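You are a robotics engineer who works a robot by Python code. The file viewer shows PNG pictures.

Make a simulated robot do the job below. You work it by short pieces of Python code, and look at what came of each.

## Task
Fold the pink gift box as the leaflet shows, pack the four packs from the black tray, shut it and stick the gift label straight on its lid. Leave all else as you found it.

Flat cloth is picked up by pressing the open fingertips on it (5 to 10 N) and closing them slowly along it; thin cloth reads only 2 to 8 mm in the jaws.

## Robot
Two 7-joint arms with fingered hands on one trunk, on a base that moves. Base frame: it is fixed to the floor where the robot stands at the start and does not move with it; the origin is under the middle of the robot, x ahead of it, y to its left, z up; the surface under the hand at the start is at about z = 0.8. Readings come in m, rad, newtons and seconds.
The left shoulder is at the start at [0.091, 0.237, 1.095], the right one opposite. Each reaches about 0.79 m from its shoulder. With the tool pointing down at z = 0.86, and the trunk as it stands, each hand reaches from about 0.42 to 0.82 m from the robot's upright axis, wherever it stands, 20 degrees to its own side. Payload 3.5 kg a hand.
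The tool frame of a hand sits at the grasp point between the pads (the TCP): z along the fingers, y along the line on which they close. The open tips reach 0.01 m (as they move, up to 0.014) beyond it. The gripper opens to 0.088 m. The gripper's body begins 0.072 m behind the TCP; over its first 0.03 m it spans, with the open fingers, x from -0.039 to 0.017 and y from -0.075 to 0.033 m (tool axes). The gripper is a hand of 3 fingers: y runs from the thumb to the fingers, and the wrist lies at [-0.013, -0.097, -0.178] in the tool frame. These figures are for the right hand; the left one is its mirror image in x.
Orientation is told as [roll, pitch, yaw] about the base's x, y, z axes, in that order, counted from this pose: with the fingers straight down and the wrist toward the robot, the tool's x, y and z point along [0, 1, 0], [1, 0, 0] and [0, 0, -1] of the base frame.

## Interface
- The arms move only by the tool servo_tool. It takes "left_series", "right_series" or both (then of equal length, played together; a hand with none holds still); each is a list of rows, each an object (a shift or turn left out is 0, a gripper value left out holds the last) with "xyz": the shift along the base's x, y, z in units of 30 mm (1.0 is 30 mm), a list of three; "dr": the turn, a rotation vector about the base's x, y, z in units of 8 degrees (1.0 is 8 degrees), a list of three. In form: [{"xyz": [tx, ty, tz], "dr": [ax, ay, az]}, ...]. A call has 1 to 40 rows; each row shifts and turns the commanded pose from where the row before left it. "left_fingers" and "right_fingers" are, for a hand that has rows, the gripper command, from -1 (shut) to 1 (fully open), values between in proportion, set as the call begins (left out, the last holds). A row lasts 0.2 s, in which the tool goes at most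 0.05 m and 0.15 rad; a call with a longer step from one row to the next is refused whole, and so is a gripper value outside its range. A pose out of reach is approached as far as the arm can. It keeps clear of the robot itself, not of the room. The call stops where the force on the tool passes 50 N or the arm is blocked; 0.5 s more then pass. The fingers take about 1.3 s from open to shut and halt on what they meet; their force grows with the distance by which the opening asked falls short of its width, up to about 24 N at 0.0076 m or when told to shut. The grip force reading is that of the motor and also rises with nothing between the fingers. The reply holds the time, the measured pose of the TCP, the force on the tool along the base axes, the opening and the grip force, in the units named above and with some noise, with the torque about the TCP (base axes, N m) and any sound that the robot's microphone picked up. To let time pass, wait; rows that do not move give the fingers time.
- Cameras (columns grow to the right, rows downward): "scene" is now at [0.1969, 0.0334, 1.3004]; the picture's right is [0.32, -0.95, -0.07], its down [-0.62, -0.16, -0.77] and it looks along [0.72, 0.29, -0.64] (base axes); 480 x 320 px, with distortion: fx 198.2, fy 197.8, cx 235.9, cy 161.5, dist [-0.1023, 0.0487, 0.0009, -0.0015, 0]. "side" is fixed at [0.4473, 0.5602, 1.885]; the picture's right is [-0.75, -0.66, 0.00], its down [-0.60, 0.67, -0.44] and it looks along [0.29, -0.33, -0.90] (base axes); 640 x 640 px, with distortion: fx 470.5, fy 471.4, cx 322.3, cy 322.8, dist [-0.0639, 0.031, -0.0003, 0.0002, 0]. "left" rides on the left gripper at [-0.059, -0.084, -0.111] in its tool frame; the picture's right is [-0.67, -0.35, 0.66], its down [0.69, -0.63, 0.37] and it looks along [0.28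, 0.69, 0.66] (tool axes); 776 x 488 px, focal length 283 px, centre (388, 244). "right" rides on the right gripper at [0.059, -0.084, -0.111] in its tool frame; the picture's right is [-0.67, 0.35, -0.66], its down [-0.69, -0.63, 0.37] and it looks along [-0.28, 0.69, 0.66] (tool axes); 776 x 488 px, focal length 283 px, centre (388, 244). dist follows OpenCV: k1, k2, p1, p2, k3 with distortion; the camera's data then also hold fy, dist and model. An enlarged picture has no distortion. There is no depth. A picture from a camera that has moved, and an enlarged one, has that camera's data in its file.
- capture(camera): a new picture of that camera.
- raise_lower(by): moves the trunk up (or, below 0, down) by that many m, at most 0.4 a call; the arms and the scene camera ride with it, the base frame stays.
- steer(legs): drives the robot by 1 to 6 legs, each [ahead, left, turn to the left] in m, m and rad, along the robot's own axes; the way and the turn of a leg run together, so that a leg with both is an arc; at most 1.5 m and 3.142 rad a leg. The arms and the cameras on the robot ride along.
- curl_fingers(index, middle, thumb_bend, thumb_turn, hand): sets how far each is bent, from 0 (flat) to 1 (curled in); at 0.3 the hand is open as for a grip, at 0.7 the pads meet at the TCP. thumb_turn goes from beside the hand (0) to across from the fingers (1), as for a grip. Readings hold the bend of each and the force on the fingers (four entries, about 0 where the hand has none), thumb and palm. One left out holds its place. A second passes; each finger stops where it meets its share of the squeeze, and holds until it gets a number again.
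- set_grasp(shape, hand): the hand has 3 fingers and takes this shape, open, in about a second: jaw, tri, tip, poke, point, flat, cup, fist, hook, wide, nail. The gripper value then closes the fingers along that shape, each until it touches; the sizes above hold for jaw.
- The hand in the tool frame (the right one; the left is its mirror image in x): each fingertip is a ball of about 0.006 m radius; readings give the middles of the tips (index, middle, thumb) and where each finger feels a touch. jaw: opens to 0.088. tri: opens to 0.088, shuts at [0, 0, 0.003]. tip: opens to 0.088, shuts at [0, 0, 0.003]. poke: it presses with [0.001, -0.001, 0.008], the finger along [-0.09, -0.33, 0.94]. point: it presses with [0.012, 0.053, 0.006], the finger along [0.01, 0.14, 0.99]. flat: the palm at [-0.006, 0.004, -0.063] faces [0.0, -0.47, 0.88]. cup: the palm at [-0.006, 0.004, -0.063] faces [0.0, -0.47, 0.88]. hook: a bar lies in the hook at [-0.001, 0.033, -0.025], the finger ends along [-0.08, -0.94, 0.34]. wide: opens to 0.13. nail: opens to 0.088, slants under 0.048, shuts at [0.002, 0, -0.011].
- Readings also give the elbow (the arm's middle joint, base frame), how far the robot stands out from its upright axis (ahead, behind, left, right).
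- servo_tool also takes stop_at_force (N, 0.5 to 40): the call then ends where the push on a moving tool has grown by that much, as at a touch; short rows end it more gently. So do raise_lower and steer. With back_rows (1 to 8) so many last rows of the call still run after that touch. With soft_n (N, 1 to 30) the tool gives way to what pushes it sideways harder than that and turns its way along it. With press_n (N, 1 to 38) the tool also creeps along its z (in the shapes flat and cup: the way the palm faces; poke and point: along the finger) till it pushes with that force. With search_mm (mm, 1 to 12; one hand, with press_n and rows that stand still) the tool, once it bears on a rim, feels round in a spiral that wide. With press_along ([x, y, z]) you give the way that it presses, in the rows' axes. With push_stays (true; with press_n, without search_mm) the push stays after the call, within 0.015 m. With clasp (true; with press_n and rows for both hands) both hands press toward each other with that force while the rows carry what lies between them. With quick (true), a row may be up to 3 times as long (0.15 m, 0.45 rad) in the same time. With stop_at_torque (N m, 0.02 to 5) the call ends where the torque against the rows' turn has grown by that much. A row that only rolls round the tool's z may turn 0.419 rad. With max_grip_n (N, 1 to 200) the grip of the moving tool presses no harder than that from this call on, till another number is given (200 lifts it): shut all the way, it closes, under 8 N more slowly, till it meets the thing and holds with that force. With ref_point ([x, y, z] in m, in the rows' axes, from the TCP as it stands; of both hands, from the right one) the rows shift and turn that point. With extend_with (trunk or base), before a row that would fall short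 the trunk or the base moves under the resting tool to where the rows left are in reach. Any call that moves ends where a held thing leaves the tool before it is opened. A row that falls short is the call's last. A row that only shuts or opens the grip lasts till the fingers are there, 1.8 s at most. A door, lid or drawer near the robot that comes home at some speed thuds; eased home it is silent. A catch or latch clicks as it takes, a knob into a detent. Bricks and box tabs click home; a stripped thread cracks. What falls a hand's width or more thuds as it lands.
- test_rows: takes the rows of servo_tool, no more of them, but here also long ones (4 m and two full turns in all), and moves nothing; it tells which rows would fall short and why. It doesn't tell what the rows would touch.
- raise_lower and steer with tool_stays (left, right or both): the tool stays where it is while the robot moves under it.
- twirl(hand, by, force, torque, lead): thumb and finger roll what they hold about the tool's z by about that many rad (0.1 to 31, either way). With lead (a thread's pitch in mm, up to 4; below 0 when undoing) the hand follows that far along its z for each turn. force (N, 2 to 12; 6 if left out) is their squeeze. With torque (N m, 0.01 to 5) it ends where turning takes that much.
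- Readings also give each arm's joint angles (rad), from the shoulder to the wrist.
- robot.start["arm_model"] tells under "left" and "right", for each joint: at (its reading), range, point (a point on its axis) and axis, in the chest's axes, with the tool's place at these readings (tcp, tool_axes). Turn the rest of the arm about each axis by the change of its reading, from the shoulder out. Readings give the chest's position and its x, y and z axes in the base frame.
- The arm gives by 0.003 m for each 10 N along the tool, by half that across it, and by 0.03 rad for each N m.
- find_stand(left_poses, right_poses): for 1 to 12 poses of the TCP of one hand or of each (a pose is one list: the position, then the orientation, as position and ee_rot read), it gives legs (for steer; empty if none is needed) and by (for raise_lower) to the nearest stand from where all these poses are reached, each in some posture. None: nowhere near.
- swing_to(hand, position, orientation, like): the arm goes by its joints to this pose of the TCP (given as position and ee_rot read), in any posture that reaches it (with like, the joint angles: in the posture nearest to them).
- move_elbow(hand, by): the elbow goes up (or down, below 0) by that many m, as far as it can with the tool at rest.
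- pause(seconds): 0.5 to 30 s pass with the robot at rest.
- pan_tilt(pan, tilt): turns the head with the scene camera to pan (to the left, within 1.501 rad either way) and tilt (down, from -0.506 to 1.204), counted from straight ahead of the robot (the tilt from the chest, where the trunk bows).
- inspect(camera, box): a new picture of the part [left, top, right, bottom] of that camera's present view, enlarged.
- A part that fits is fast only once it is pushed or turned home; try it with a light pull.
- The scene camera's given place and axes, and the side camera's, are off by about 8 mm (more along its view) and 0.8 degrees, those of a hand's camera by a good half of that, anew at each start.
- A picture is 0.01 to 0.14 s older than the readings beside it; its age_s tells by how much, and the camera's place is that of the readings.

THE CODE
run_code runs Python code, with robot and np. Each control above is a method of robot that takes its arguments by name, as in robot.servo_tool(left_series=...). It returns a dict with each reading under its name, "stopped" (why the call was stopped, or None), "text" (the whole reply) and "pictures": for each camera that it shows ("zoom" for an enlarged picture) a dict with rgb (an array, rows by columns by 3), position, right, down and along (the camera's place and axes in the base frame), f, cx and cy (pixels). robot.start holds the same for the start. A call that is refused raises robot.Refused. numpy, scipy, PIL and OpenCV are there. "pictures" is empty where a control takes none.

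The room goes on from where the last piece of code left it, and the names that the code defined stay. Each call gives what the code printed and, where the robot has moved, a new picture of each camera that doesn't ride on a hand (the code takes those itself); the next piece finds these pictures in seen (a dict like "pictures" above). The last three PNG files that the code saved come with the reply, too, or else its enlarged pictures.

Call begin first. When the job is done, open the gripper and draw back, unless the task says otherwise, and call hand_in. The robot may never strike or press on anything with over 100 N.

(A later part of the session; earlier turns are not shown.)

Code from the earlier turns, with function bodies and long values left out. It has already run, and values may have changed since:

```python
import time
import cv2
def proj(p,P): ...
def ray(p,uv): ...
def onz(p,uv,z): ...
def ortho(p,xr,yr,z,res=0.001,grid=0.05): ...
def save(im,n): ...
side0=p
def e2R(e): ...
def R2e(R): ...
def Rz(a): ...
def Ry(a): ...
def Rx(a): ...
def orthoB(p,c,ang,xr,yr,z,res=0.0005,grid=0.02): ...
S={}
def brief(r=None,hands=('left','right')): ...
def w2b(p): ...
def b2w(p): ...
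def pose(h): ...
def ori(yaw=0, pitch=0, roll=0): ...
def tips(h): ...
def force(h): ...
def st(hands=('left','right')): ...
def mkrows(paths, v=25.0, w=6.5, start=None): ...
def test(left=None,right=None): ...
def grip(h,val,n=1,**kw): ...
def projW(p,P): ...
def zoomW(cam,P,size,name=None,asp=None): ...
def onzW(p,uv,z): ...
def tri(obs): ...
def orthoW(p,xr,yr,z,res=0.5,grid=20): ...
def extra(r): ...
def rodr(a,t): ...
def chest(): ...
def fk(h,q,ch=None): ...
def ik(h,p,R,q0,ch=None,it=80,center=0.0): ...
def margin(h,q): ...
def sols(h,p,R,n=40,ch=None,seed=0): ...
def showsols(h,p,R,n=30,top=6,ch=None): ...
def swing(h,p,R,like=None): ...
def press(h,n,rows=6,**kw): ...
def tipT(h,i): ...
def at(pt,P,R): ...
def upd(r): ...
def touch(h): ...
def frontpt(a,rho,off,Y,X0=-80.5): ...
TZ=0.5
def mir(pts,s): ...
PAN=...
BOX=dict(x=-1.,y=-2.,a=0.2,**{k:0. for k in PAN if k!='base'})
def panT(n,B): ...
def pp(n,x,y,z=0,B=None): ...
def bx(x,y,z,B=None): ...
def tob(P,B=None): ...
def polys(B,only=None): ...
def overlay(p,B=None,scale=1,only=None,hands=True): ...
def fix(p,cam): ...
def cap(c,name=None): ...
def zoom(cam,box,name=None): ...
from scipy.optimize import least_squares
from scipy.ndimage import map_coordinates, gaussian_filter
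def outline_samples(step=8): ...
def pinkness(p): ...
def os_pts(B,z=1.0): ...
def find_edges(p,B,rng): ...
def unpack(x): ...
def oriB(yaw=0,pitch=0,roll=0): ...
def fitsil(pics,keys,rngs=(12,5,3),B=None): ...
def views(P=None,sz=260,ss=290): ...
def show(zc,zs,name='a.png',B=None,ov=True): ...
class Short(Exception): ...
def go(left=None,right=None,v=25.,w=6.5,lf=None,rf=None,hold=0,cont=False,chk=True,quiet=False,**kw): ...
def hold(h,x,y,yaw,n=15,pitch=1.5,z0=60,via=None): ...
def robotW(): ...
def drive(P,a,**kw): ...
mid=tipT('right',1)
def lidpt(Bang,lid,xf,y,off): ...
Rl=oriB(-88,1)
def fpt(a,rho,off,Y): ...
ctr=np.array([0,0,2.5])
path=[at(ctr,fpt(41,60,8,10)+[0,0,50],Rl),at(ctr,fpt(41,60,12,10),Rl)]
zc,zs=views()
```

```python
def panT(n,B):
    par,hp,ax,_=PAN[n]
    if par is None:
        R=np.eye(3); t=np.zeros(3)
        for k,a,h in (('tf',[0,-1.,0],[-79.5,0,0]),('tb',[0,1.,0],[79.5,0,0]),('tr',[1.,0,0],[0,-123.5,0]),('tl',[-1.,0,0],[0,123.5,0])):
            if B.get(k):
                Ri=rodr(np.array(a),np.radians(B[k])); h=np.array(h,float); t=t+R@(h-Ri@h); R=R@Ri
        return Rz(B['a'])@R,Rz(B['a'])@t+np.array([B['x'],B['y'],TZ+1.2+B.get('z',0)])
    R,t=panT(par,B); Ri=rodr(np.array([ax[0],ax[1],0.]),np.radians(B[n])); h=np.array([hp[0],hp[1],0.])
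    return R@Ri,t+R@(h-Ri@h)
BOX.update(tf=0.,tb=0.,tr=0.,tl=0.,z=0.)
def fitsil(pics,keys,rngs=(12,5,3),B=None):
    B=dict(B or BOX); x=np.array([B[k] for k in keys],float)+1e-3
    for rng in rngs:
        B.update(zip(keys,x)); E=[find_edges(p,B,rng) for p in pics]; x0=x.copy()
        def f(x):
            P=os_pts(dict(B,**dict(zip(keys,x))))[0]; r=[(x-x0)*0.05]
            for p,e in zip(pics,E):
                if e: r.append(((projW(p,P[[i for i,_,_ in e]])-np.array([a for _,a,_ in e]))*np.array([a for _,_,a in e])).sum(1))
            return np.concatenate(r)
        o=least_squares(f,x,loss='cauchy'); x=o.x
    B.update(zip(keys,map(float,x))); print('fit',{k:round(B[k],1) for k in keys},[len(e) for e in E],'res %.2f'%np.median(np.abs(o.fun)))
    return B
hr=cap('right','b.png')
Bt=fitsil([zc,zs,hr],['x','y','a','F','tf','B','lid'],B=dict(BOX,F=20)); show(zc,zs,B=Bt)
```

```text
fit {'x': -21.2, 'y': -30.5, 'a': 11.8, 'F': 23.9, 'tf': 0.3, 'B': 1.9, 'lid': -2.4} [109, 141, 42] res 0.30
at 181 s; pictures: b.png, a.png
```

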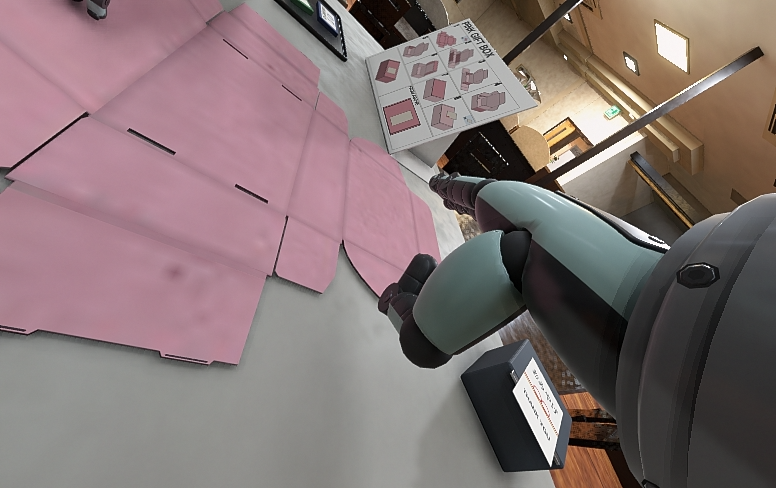

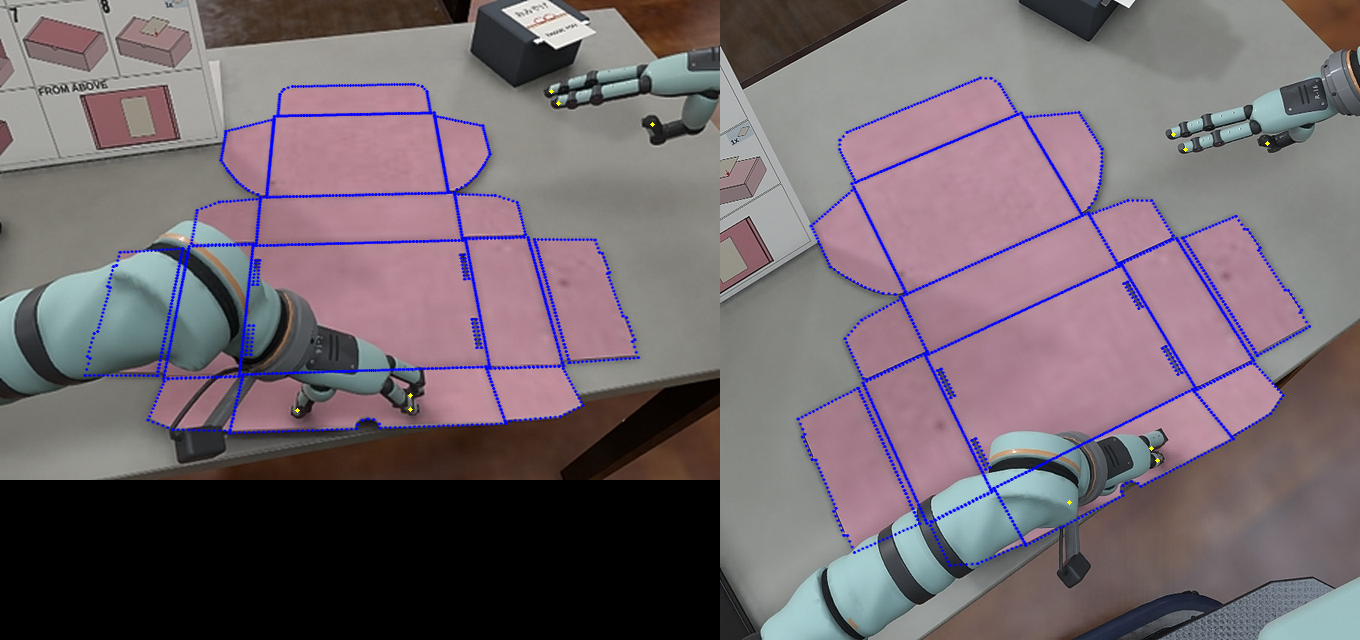

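```python
for a in (13,6):
    go(left=at(ctr,fpt(a,60,8,10),Rl),v=3); print(S['left_finger forces'],touch('left'))
    zc,zs=views(); hr=cap('right','b.png')
    Bt=fitsil([zc,zs,hr],['x','y','a','F','tf','B','lid'],B=dict(Bt,F=Bt['F']-2,tf=Bt['tf']+4,B=-2))
show(zc,zs,B=Bt)
```

```text
[0.3, 0.0, 0.0, 0.0, 0.9, 0.0] [[-145.1, -98.6, 16.7], None, [-164.4, 0.6, 17.2]]
fit {'x': -21.3, 'y': -30.6, 'a': 11.8, 'F': 14.5, 'tf': 0.2, 'B': 2.1, 'lid': -2.5} [112, 141, 40] res 0.29
[0.1, 0.1, 0.1, 0.1, 2.0, 0.1] [None, None, [-165.6, 0.9, 13.0]]
fit {'x': -21.4, 'y': -30.8, 'a': 11.8, 'F': 9.6, 'tf': 0.1, 'B': 2.2, 'lid': -2.7} [113, 140, 42] res 0.26
at 183 s; pictures: scene, side, b.png, a.png
```

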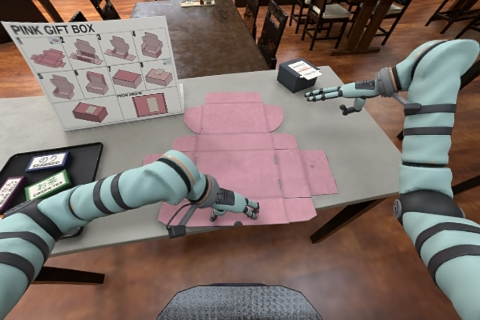

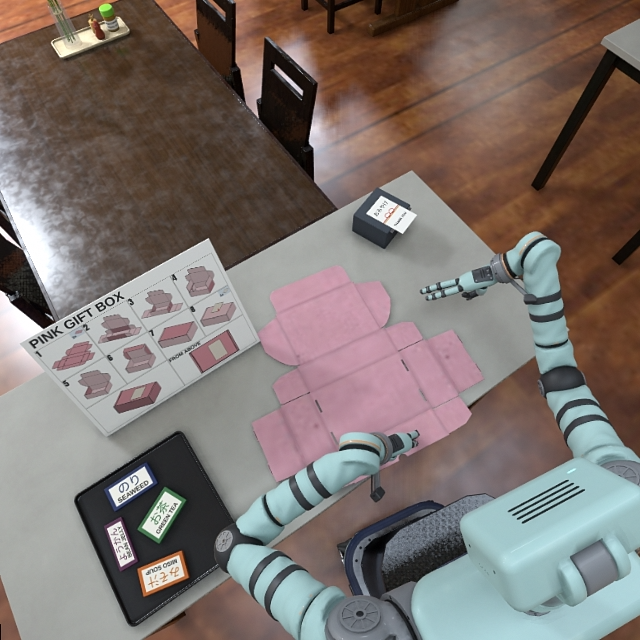

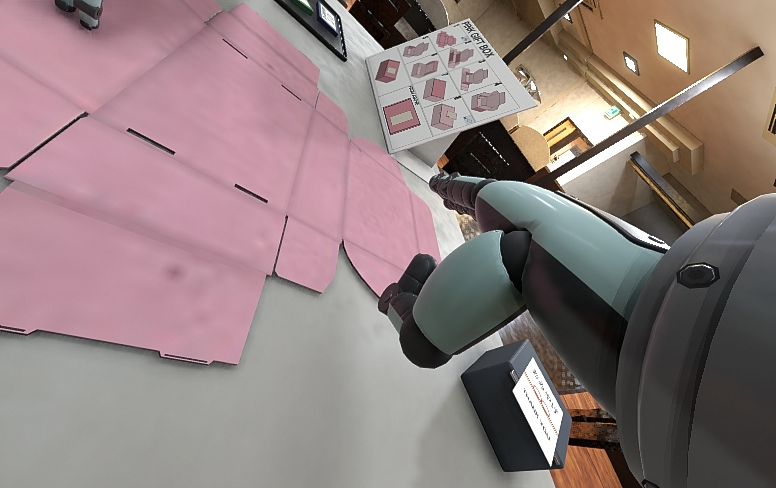

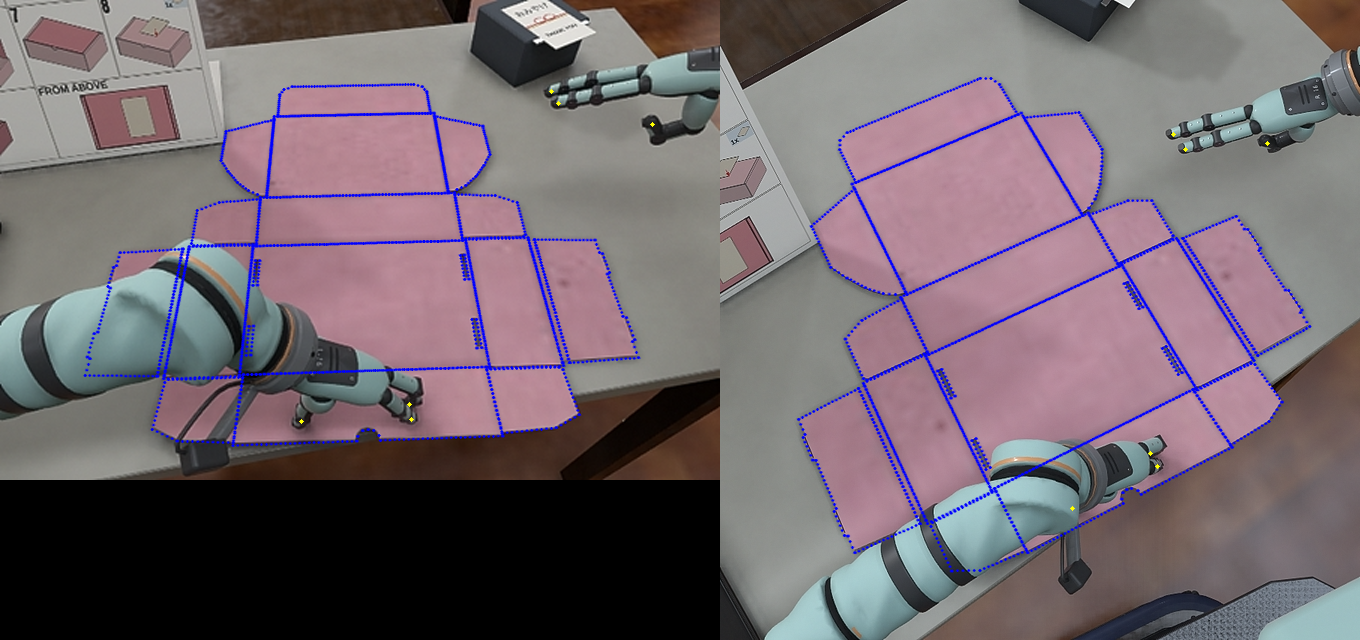

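```python
p,R=pose('left'); go(left=(p+[10,0,70],R),v=10)
zc,zs=views(); BOX.update(fitsil([zc,zs],['x','y','a','F'],B=dict(Bt,F=22,tf=0,B=0,lid=0)))
upd(robot.pause(seconds=15))
zc,zs=views(); BOX.update(fitsil([zc,zs],['x','y','a','F'])); show(zc,zs)
```

```text
fit {'x': -20.3, 'y': -30.9, 'a': 11.8, 'F': 19.8} [122, 150] res 0.27
fit {'x': -20.3, 'y': -30.9, 'a': 11.8, 'F': 19.7} [124, 150] res 0.25
at 200 s; pictures: scene, side, a.png
```

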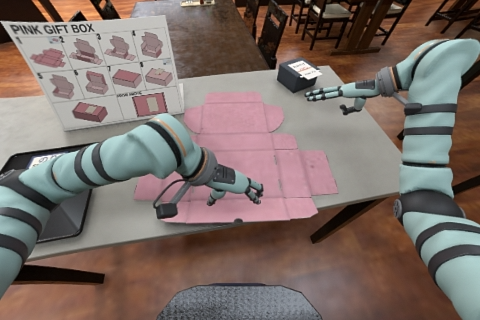

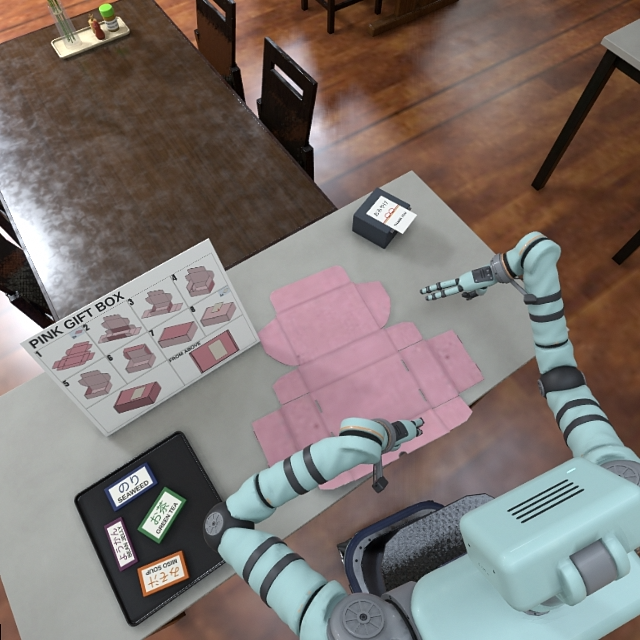

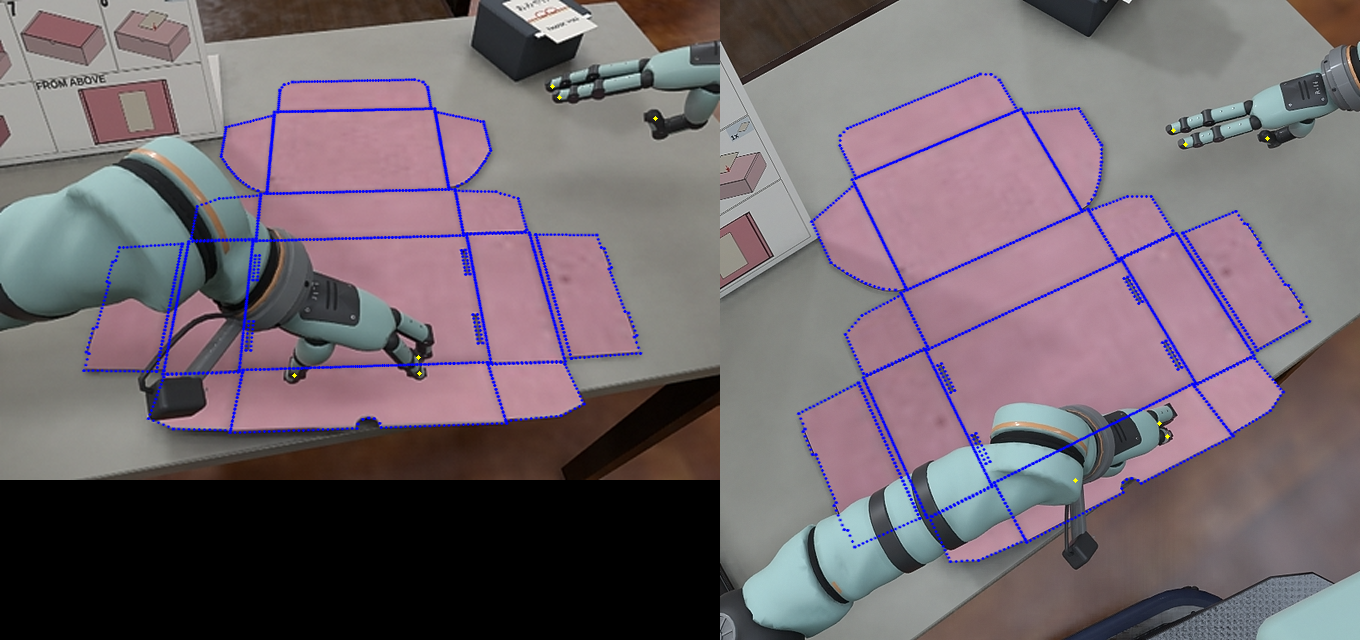

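```python
go(left=(bx(-60,120,130),oriB(-60)),right=(bx(30,-260,150),oriB(40,5)))
upd(robot.set_grasp(shape='jaw',hand='right'))
drive(bx(-580,-10,0),BOX['a'])
hold('left',15,60,-80,n=20,z0=100)
th=tipT('right',2)
path=[at(th,bx(-170,-120,90),oriB(15,10)),at(th,fpt(20,92,-8,-40)+[0,0,25],oriB(10,35)),at(th,fpt(20,88,-13,-35),oriB(10,50)),at(th,fpt(20,69,-12,-35),oriB(10,52))]
go(right=path,v=20); st('right')
zc,zs=views(bx(-50,0,0)); show(zc,zs)
```

```text
robot (array([-590.011, -159.004]), np.float64(11.554645989897892)) None
t 210.3 stopped: None
  left jaw p [-17.9  29.4  11.1] rpy [  0.3  -2.3 -68.1] F [-2.2  2.9 20.6] w 0.0831 ff [0.0, 13.9, 0.0, 0.1, 6.9, 0.0]
     tips [[-4.5, -18.4, 11.3], [8.9, -14.0, 10.2], [-36.3, 77.2, 8.1]]
t 214.9 stopped: None
  right jaw p [-128.7  -84.6   53.4] rpy [ -0.5 -52.1  22.2] F [ 0.3  0.6 -0.1] w 0.0839 ff [0.1, 0.0, 0.0, 0.1, 0.0, 0.0]
     tips [[-101.1, -67.0, 92.0], [-94.6, -80.5, 90.8], [-155.9, -96.0, 13.3]]
at 215 s; pictures: scene, side, a.png
```

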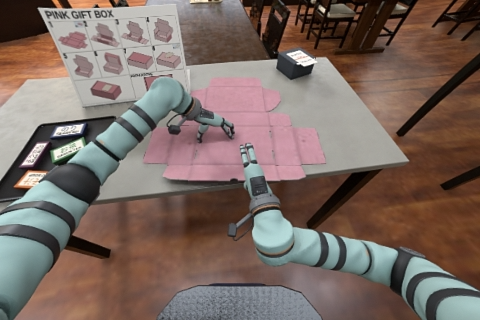

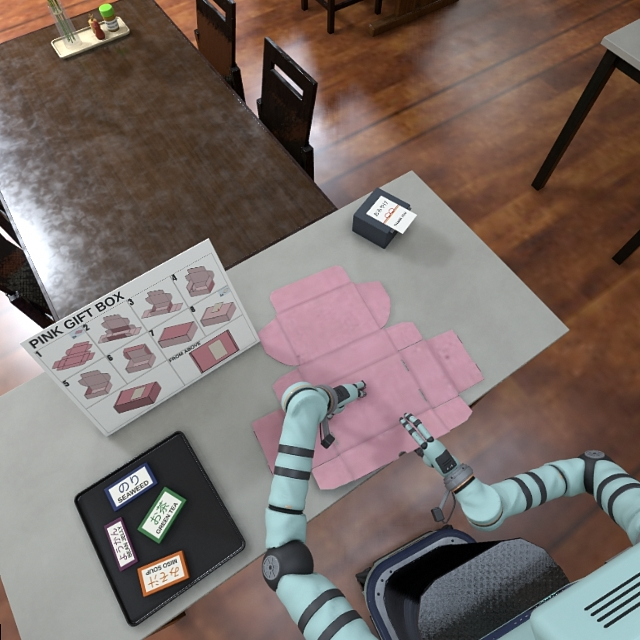

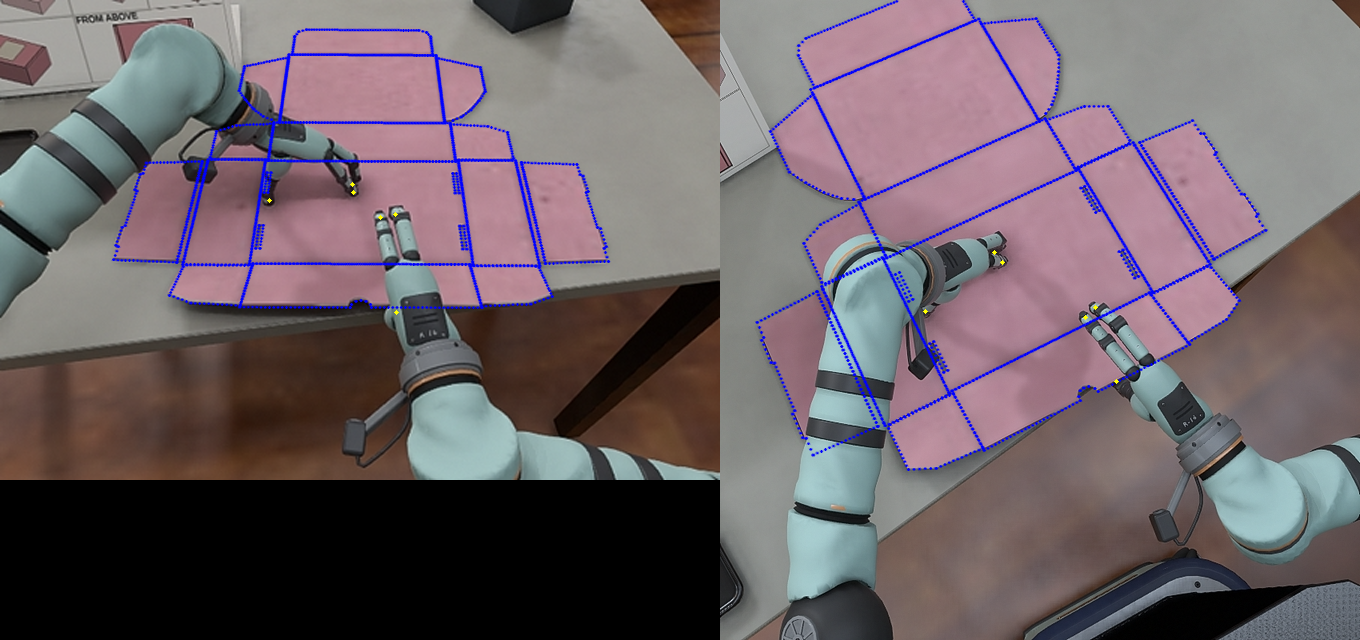

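```python
def angF(P):
    q=tob(P); return np.degrees(np.arctan2(q[2]-1.7,-(q[0]+79.5))),np.hypot(q[2]-1.7,q[0]+79.5)
for a,rho,off,pt in [(30,66,10,52),(45,62,8,50),(60,60,7,46),(75,60,7,40),(90,60,7,35),(105,60,7,28)]:
    go(right=at(th,fpt(a,rho,-off,-35),oriB(10,pt)),v=5,w=2)
    t=touch('right'); print(a,S['right_finger forces'][4],force('right').round(1),None if not t or not t[2] else np.round(angF(t[2]),1))
zc,zs=views(bx(-20,0,0)); Bt=fitsil([zc,zs],['x','y','a','F'],B=dict(BOX,F=105))
go(right=at(th,fpt(65,60,-7,-35),oriB(10,35)),v=5,w=2)
zc,zs=views(bx(-20,0,0)); BOX.update(fitsil([zc,zs],['x','y','a','F'],B=dict(Bt,F=80))); show(zc,zs)
```

```text
30 0.5 [-0.7 -0.4 -0.3] [29.1 73. ]
45 2.3 [-1.1 -1.1 -1. ] [42.6 71.9]
60 4.2 [-3.8  1.3 -1.5] [58.5 60.8]
75 4.5 [-3.7  0.2 -3.2] [72.1 61.2]
90 4.0 [-4.   0.1 -2.4] [87.1 62.6]
105 3.7 [-3.3 -2.  -1.4] [102.1  60.5]
fit {'x': -19.7, 'y': -31.2, 'a': 12.1, 'F': 101.3} [71, 133] res 0.19
fit {'x': -19.7, 'y': -31.2, 'a': 12.1, 'F': 79.4} [79, 131] res 0.19
at 230 s; pictures: scene, side, a.png
```

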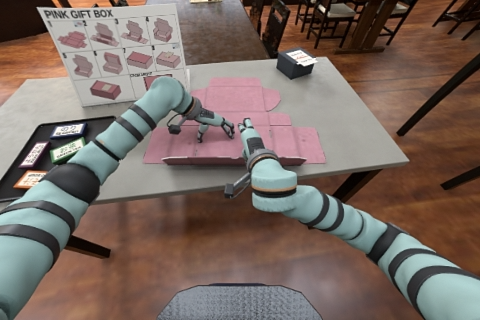

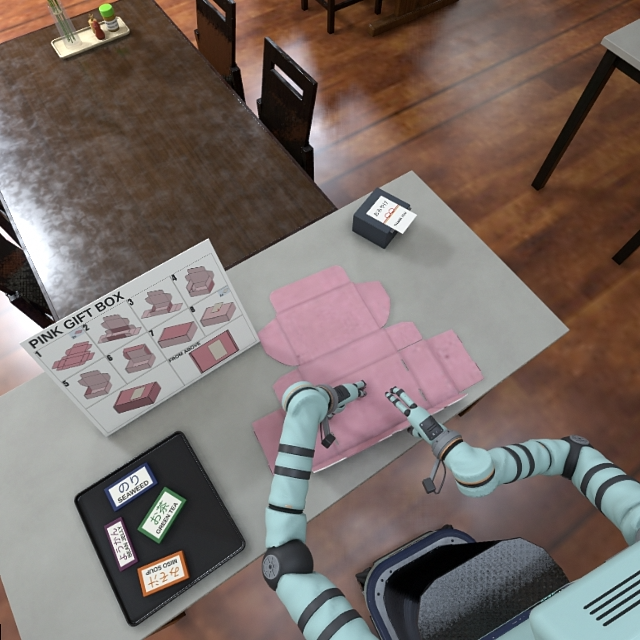

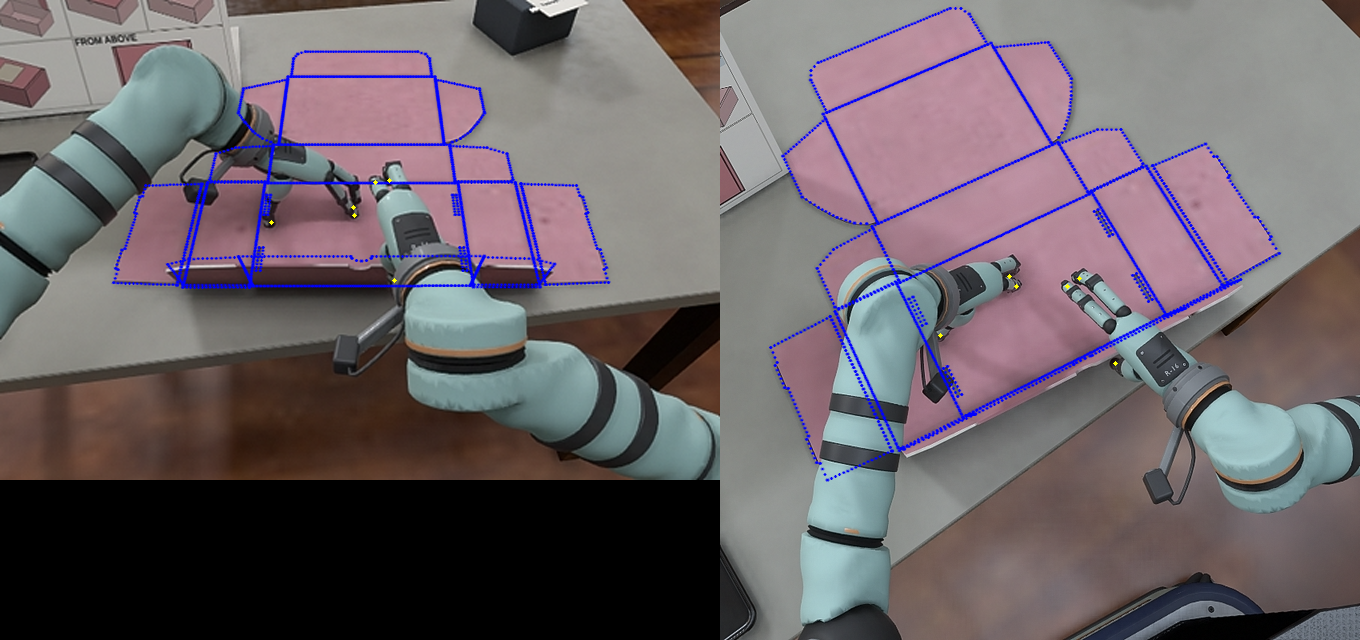

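```python
lib4=r'''
def cut_samples(step=4):
    out={}
    allp={n:np.array(PAN[n][3],np.float32) for n in PAN}
    for n,P in allp.items():
        L_=[]
        for i in range(len(P)):
            a,b=P[i].astype(float),P[(i+1)%len(P)].astype(float); L=np.linalg.norm(b-a); d=(b-a)/L; nr=np.array([d[1],-d[0]])
            if cv2.pointPolygonTest(P,tuple(map(float,(a+b)/2+nr*0.5)),False)>0: nr=-nr
            for s in np.arange(min(step/2,L/2),L,step):
                q=a+d*s
                crease=any(cv2.pointPolygonTest(Q,tuple(map(float,q+nr*0.4)),False)>=0 for m,Q in allp.items() if m!=n)
                L_.append((q[0],q[1],d[0],d[1],crease))
        out[n]=np.array(L_)
    for sx in (1,-1):
        for sy in (1,-1):
            out['base']=np.vstack([out['base']]+[[sx*x,sy*116.6,1,0,0] for x in np.arange(27,58,2)])
    return out
CS=cut_samples()
def desc(n): return [n]+[d for m in PAN if PAN[m][0]==n for d in desc(m)]
def prep(p):
    if 'J' in p: return p
    im=p['rgb'].astype(float); pk=((im[...,0]+im[...,2])/2-im[...,1])/(im.sum(-1)/3+20); lu=np.log(im.sum(-1)/3+15)
    J=np.zeros(pk.shape+(3,))
    for ch,wt in ((pk,1.),(lu,0.25)):
        gx=gaussian_filter(ch,0.9,order=(0,1))*wt; gy=gaussian_filter(ch,0.9,order=(1,0))*wt
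        J+=np.stack([gx*gx,gx*gy,gy*gy],-1)
    nrm=np.sqrt(J[...,0]+J[...,2]); J=J/(nrm**2+0.015**2)[...,None]
    p['J']={s:np.stack([gaussian_filter(J[...,k],s) for k in range(3)],-1) for s in (1.0,3.0)}
    return p
def visible(p,P,B,own):
    C=b2w(p['position']); vis=np.ones(len(P),bool)
    for n in PAN:
        R,t=panT(n,B); c=R.T@(C-t); q=(P-t)@R
        den=c[2]-q[:,2]; s=np.where(np.abs(den)>1e-6,-q[:,2]/np.where(den==0,1,den),-1)
        hit=q+s[:,None]*(c-q); far=s*np.linalg.norm(c-q,axis=1)>5
        from matplotlib.path import Path
        vis&=~(far&(s<1)&Path(np.array(PAN[n][3])).contains_points(hit[:,:2])&(own!=n))
    return vis
def inpoly(poly,pts):
    x,y=pts[:,0],pts[:,1]; r=np.zeros(len(pts),bool)
    for i in range(len(poly)):
        (x1,y1),(x2,y2)=poly[i],poly[i-1]
        if y1!=y2: r^=((y1>y)!=(y2>y))&(x<(x2-x1)*(y-y1)/(y2-y1)+x1)
    return r
def visible(p,P,B,own):
    C=b2w(p['position']); vis=np.ones(len(P),bool)
    for n in PAN:
        R,t=panT(n,B); c=R.T@(C-t); q=(P-t)@R
        den=c[2]-q[:,2]; s=np.where(np.abs(den)>1e-6,-q[:,2]/np.where(den==0,1,den),-1)
        hit=q+s[:,None]*(c-q); far=s*np.linalg.norm(c-q,axis=1)>5
        vis&=~(far&(s<1)&inpoly(PAN[n][3],hit[:,:2])&(own!=n))
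    return vis
def edgepts(B,pans,creases=False):
    P=[];T=[];own=[];wt=[]
    for n in pans:
        c=CS[n]
        if not creases: c=c[c[:,4]==0]
        if len(c)==0: continue
        R,t=panT(n,B); P.append(c[:,:2]@R[:,:2].T+t); T.append(c[:,2:4]@R[:,:2].T); own+=[n]*len(c); wt.append(np.where(c[:,4]>0,0.5,1))
    return np.vstack(P),np.vstack(T),np.array(own),np.concatenate(wt)
def score(pics,B,pans,s=1.0,vis=None,creases=True):
    P,T,own,wt=edgepts(B,pans,creases); tot=0
    for i,p in enumerate(pics):
        J=prep(p)['J'][s]; uv=projW(p,P); t=projW(p,P+T)-uv; t/=np.linalg.norm(t,axis=1)[:,None]+1e-9
        j=[map_coordinates(J[...,k],[uv[:,1],uv[:,0]],order=1,cval=0) for k in range(3)]
        e=(j[0]-j[2])*(t[:,1]**2-t[:,0]**2)-4*j[1]*t[:,0]*t[:,1]
        tot+=(np.maximum(e,0)*wt*(vis[i] if vis else 1)).sum()
    return tot/len(P)
def scan(pics,key,lo,hi,B=None,pans=None,step=1.):
    B=dict(B or BOX); pans=pans or desc(key); a=np.arange(lo,hi+1e-6,step)
    sc=np.array([score(pics,dict(B,**{key:x}),pans) for x in a]); k=sc.argmax()
    pk=[i for i in range(1,len(a)-1) if sc[i]>sc[i-1] and sc[i]>=sc[i+1]]; pk=sorted(pk,key=lambda i:-sc[i])[:3]
    print('scan',key,[(float(a[i]),round(float(sc[i]),2)) for i in pk]); B[key]=float(a[k]); return B
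def refine(pics,keys,B=None,pans=None,ss=(3.0,1.0),quiet=False):
    from scipy.optimize import minimize
    B=dict(B or BOX); pans=pans or list(PAN); x=np.array([B[k] for k in keys],float)
    for s in ss:
        B.update(zip(keys,x)); P,T,own,wt=edgepts(B,pans,True); vis=[visible(p,P,B,own) for p in pics]; x0=x.copy()
        o=minimize(lambda x:-100*score(pics,dict(B,**dict(zip(keys,x))),pans,s,vis)+0.002*((x-x0)**2).sum(),x,method='L-BFGS-B',options=dict(eps=0.1,maxiter=40),bounds=[(v-10,v+10) for v in x]); x=o.x
    B.update(zip(keys,map(float,x)))
    if not quiet: print('refine',{k:round(B[k],1) for k in keys},'score %.1f'%-o.fun)
    return B
def overlay(p,B=None,scale=1,only=None,hands=True):
    B=B or BOX; im=np.ascontiguousarray(p['rgb']).copy()
    if scale!=1: im=cv2.resize(im,None,fx=scale,fy=scale,interpolation=cv2.INTER_CUBIC)
    P,T,own,wt=edgepts(B,only or list(PAN),True); v=visible(p,P,B,own)
    for u,v_ in ((projW(p,P[v])+0.5)*scale-0.5)[::2]:
        if 0<=u<im.shape[1] and 0<=v_<im.shape[0]: cv2.circle(im,(int(round(u*4)),int(round(v_*4))),3,(0,0,255),-1,cv2.LINE_AA,2)
    if hands:
        for h in ('left','right'):
            for u,v_ in (projW(p,tips(h))+0.5)*scale-0.5:
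                if 0<=u<im.shape[1] and 0<=v_<im.shape[0]: cv2.circle(im,(int(round(u)),int(round(v_))),2,(255,255,0),-1)
    return im
'''
open('lib4.py','w').write(lib4); exec(lib4)
t=time.time()
Bt=scan([zc,zs],'F',50,100); Bt=refine([zc,zs],['x','y','a','F'],Bt); print(time.time()-t)
BOX.update(Bt); show(zc,zs); print(S['right_finger forces'])
```

```text
scan F [(71.0, 0.77), (56.0, 0.5), (82.0, 0.32)]
refine {'x': -19.6, 'y': -31.3, 'a': 12.0, 'F': 71.1} score 53.5
3.073195695877075
[0.0, 0.0, 0.0, 0.0, 0.0, 0.0]
at 230 s; pictures: a.png
```

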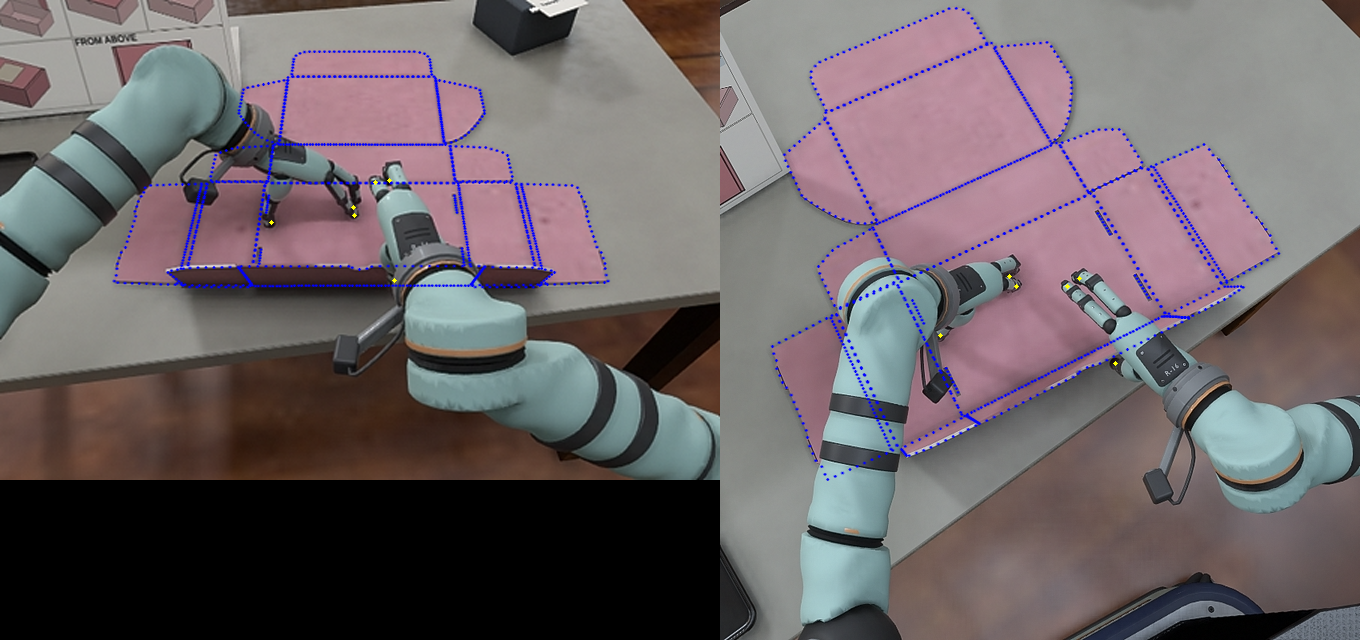

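```python
def foldF(top,start=75,Y=-38):
    angs=list(np.arange(start,top,10))+[top]
    go(right=[at(th,fpt(a,60,-7,Y),oriB(10-10*(a-75)/50,np.interp(a,[75,90,105,130],[38,34,27,12]))) for a in angs],v=6,w=3,hold=2)
    t=touch('right'); print(top,S['right_finger forces'][4],force('right').round(1),None if not t or not t[2] else np.round(angF(t[2]),1))
    go(right=[at(th,fpt(a,62,-8,Y),oriB(10-10*(a-75)/50,np.interp(a,[75,90,105,130],[38,34,27,12]))) for a in (100,78)],v=8,w=3)
foldF(126)
zc,zs=views(bx(-20,0,0))
Bt=scan([zc,zs],'F',70,105); BOX.update(refine([zc,zs],['x','y','a','F'],Bt)); show(zc,zs)
```

```text
126 4.2 [-4.4 -0.6  1.5] [123.1  60.8]
scan F [(85.0, 0.91), (81.0, 0.78), (99.0, 0.32)]
refine {'x': -20.0, 'y': -31.3, 'a': 12.0, 'F': 84.9} score 56.7
at 240 s; pictures: scene, side, a.png
```

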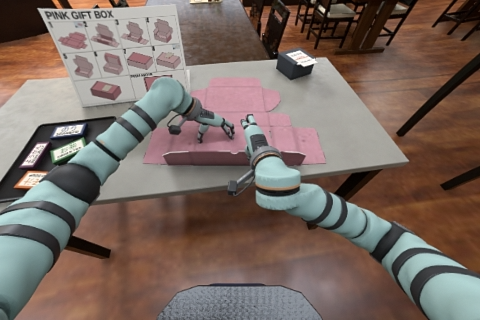

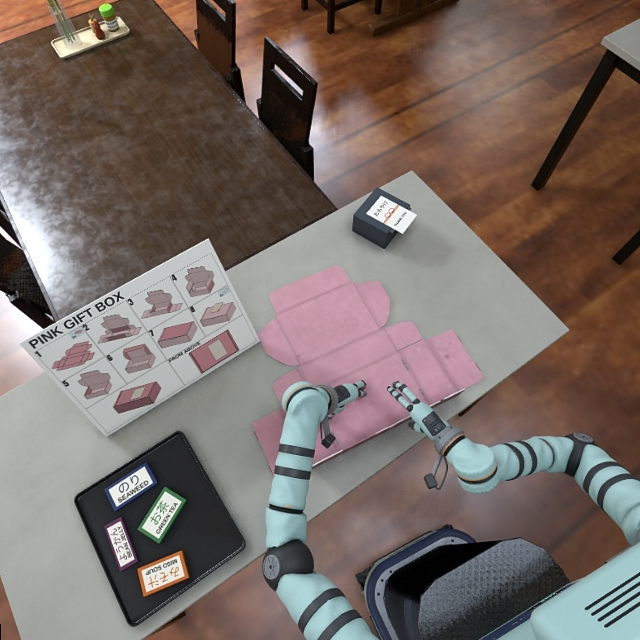

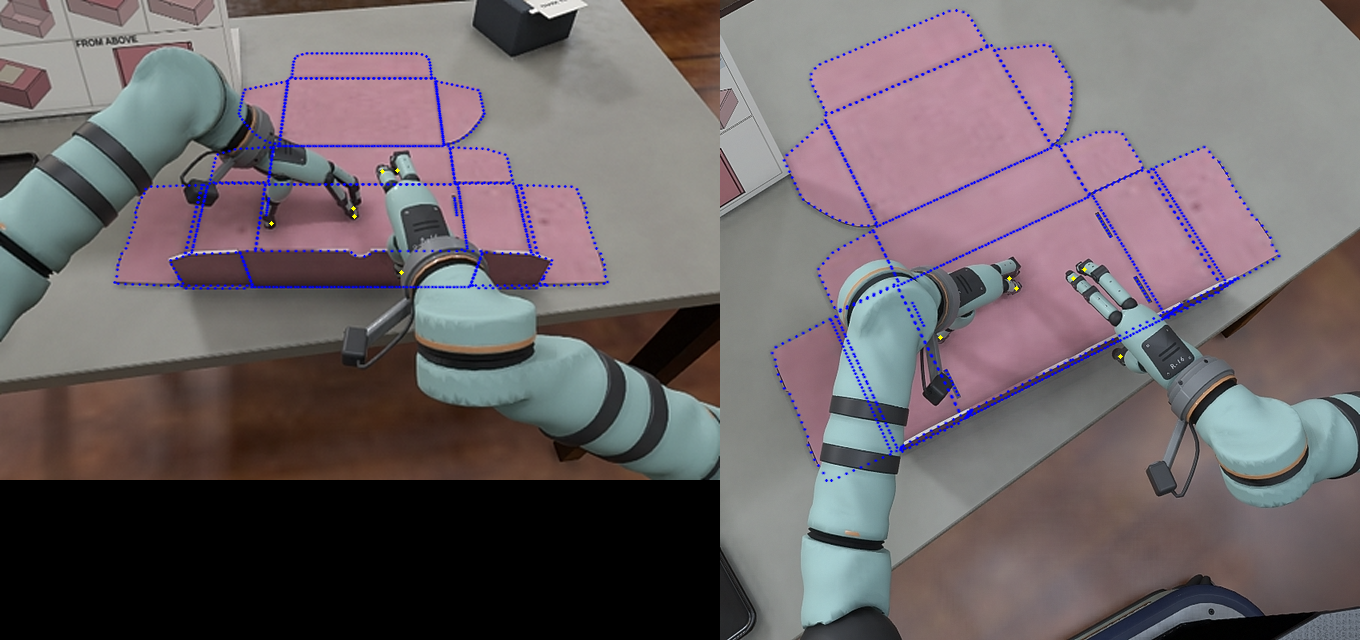

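```python
foldF(132,start=85)
go(right=[at(th,bx(-115,-50,110),oriB(10,25)),(bx(-60,-220,150),oriB(30,5))])
zc,zs=views(bx(-20,0,0))
Bt=scan([zc,zs],'F',70,105); BOX.update(refine([zc,zs],['x','y','a','F'],Bt)); show(zc,zs)
f_t=np.array([0,0.73,0.68]); f_t/=np.linalg.norm(f_t)
def oriF(h,yaw,slope,roll):
    # stretched fingers point along yaw (box frame), sloping down by slope; roll 0 = palm down, 90 = thumb up
    R=Rz(BOX['a'])@ori(yaw,np.degrees(np.arctan2(f_t[2],f_t[1]))-slope)
    return R@rodr(f_t,np.radians(roll if h=='right' else -roll))
print(oriF('right',90,0,90).round(2),oriF('left',-90,0,90).round(2))
```

```text
132 4.1 [-4.2  0.3  2.1] [127.3  59.5]
scan F [(93.0, 0.97), (81.0, 0.77)]
refine {'x': -20.2, 'y': -31.4, 'a': 12.1, 'F': 93.0} score 58.4
[[-0.    0.51 -0.86]
 [ 0.    0.86  0.51]
 [ 1.   -0.   -0.  ]] [[-0.    0.82 -0.57]
 [ 0.   -0.57 -0.82]
 [-1.   -0.   -0.  ]]
at 252 s; pictures: scene, side, a.png
```

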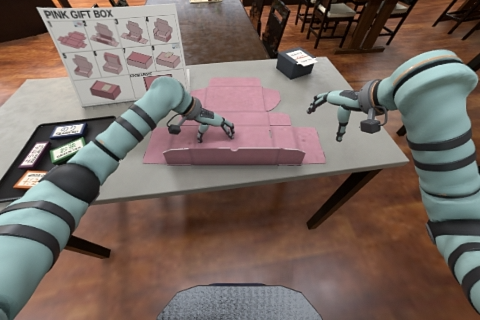

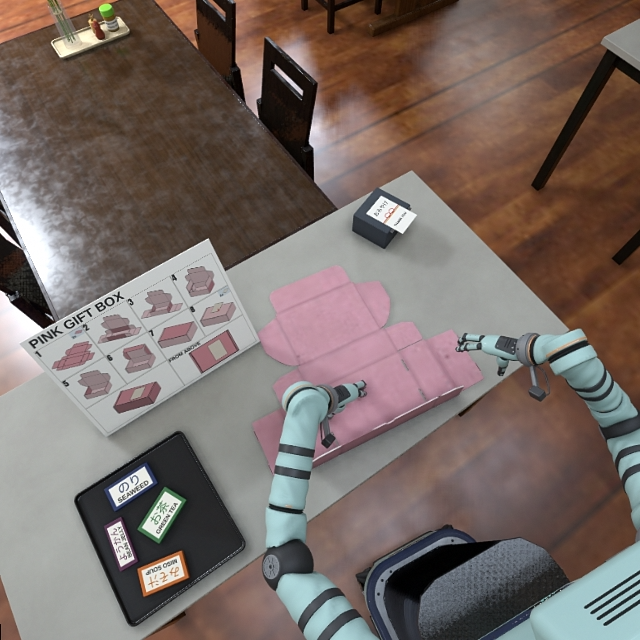

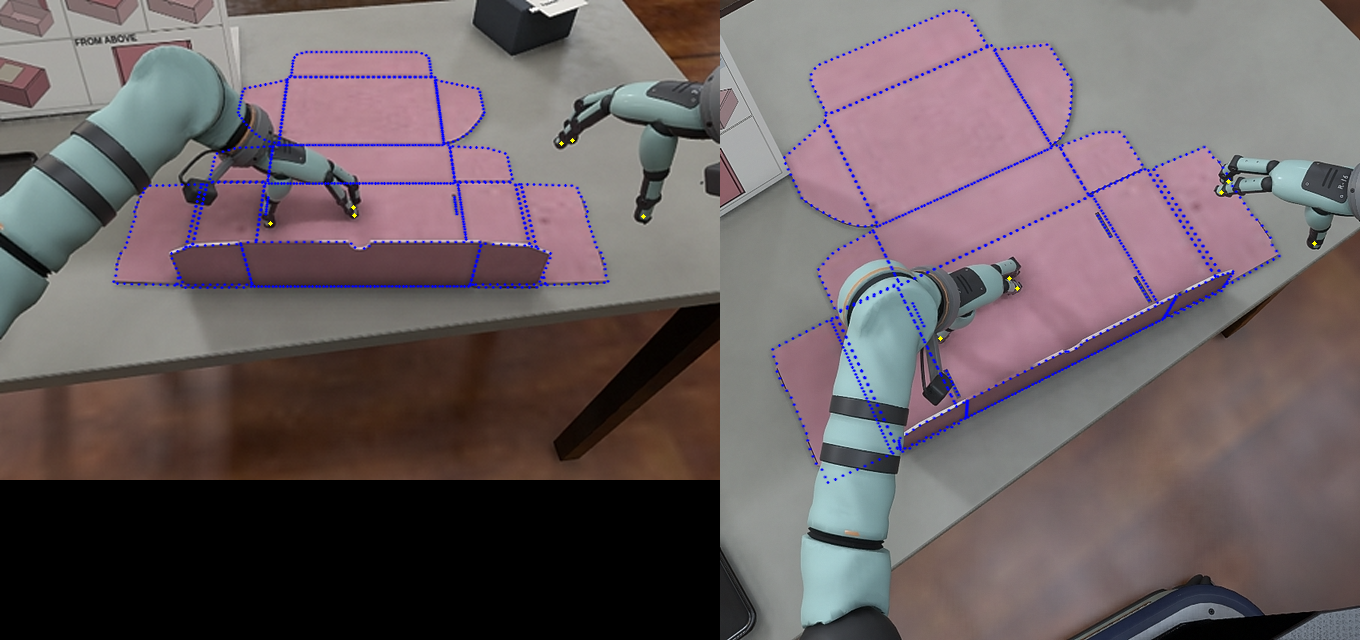

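```python
p,R=pose('left'); go(left=[(p+[0,0,110],R),(bx(-20,110,140),oriB(-25))])
drive(bx(-485,-10,0),BOX['a'])
def rod(h):
    upd(robot.set_grasp(shape='poke',hand=h)); upd(robot.curl_fingers(index=0.0,middle=0.0,hand=h)); upd(robot.pause(seconds=2.6)); print(S[h+'_fingertips'])
rod('right')
mid=tipT('right',1); idx=tipT('right',0)
def bpt(a,rho,off,Y): return pp('B',79.5+rho,Y,-off,dict(BOX,B=a))
RA=oriF('right',85,12,90)
path=[at(idx,bx(110,-240,120),oriF('right',80,20,45)),at(idx,bx(135,-230,45),RA),at(idx,bx(150,-105,35),RA)]
for a in (30,50,70,90,110): path.append(at(idx,bpt(a,60,8,-105),oriF('right',88,12,90)))
path.append(at(idx,bpt(130,60,8,-105),oriF('right',88,12,55)))
r=test(right=path)
G=pp('F',-79.5-52,25)
r=test(left=[(G+[0,0,60],oriB(0,0)),(G,oriB(0,0)),(G+bx(65,0,195)-bx(0,0,0),oriB(0,-22))])
```

```text
!! left off by 9.0 mm 0.4 deg [1.25, 0.942, -0.771, 1.892, 1.504, -1.613, 1.162]
robot (array([-493.168, -141.398]), np.float64(11.669237548924055)) None
[[0.01, 0.0796, -0.0206], [-0.0088, 0.0889, -0.0176], [0.0064, -0.001, -0.0335]]
every row is in reach
right fingertips at the last pose, as now bent (base frame): [[0.584, 0.13, 0.852], [0.599, 0.129, 0.837], [0.522, 0.076, 0.838]]
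every row is in reach
left fingertips at the last pose, as now bent (base frame): [[0.62, 0.251, 1.028], [0.625, 0.264, 1.028], [0.536, 0.29, 1.067]]
at 266 s; pictures: scene, side
```

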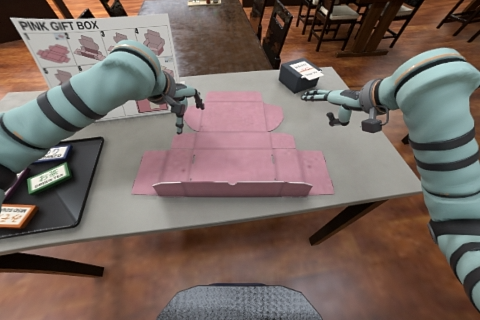

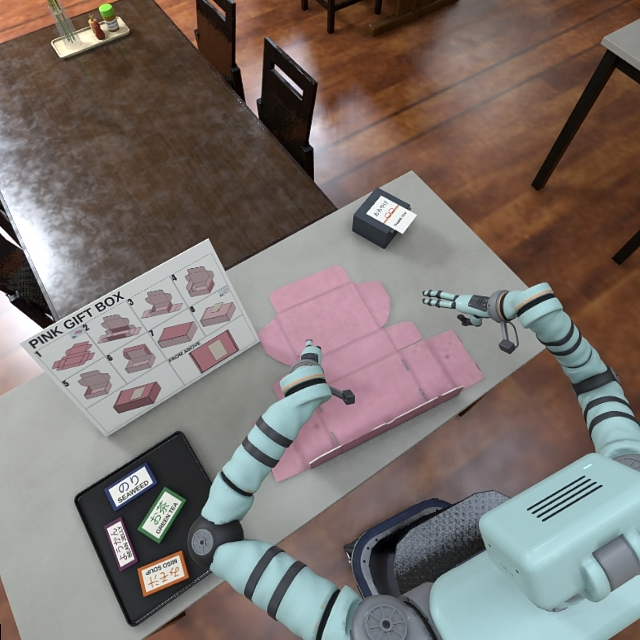

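```python
a=zoomW('side',[190,190,0],70); b=zoomW('scene',[190,190,0],70)
show(b,a,ov=False)
s0=fix(side0,'side')
save(np.hstack([orthoW(s0,(120,300),(140,300),1,res=0.4),orthoW(a,(120,300),(140,300),1,res=0.4)]),'b.png')
```

```text
at 266 s; pictures: a.png, b.png
```

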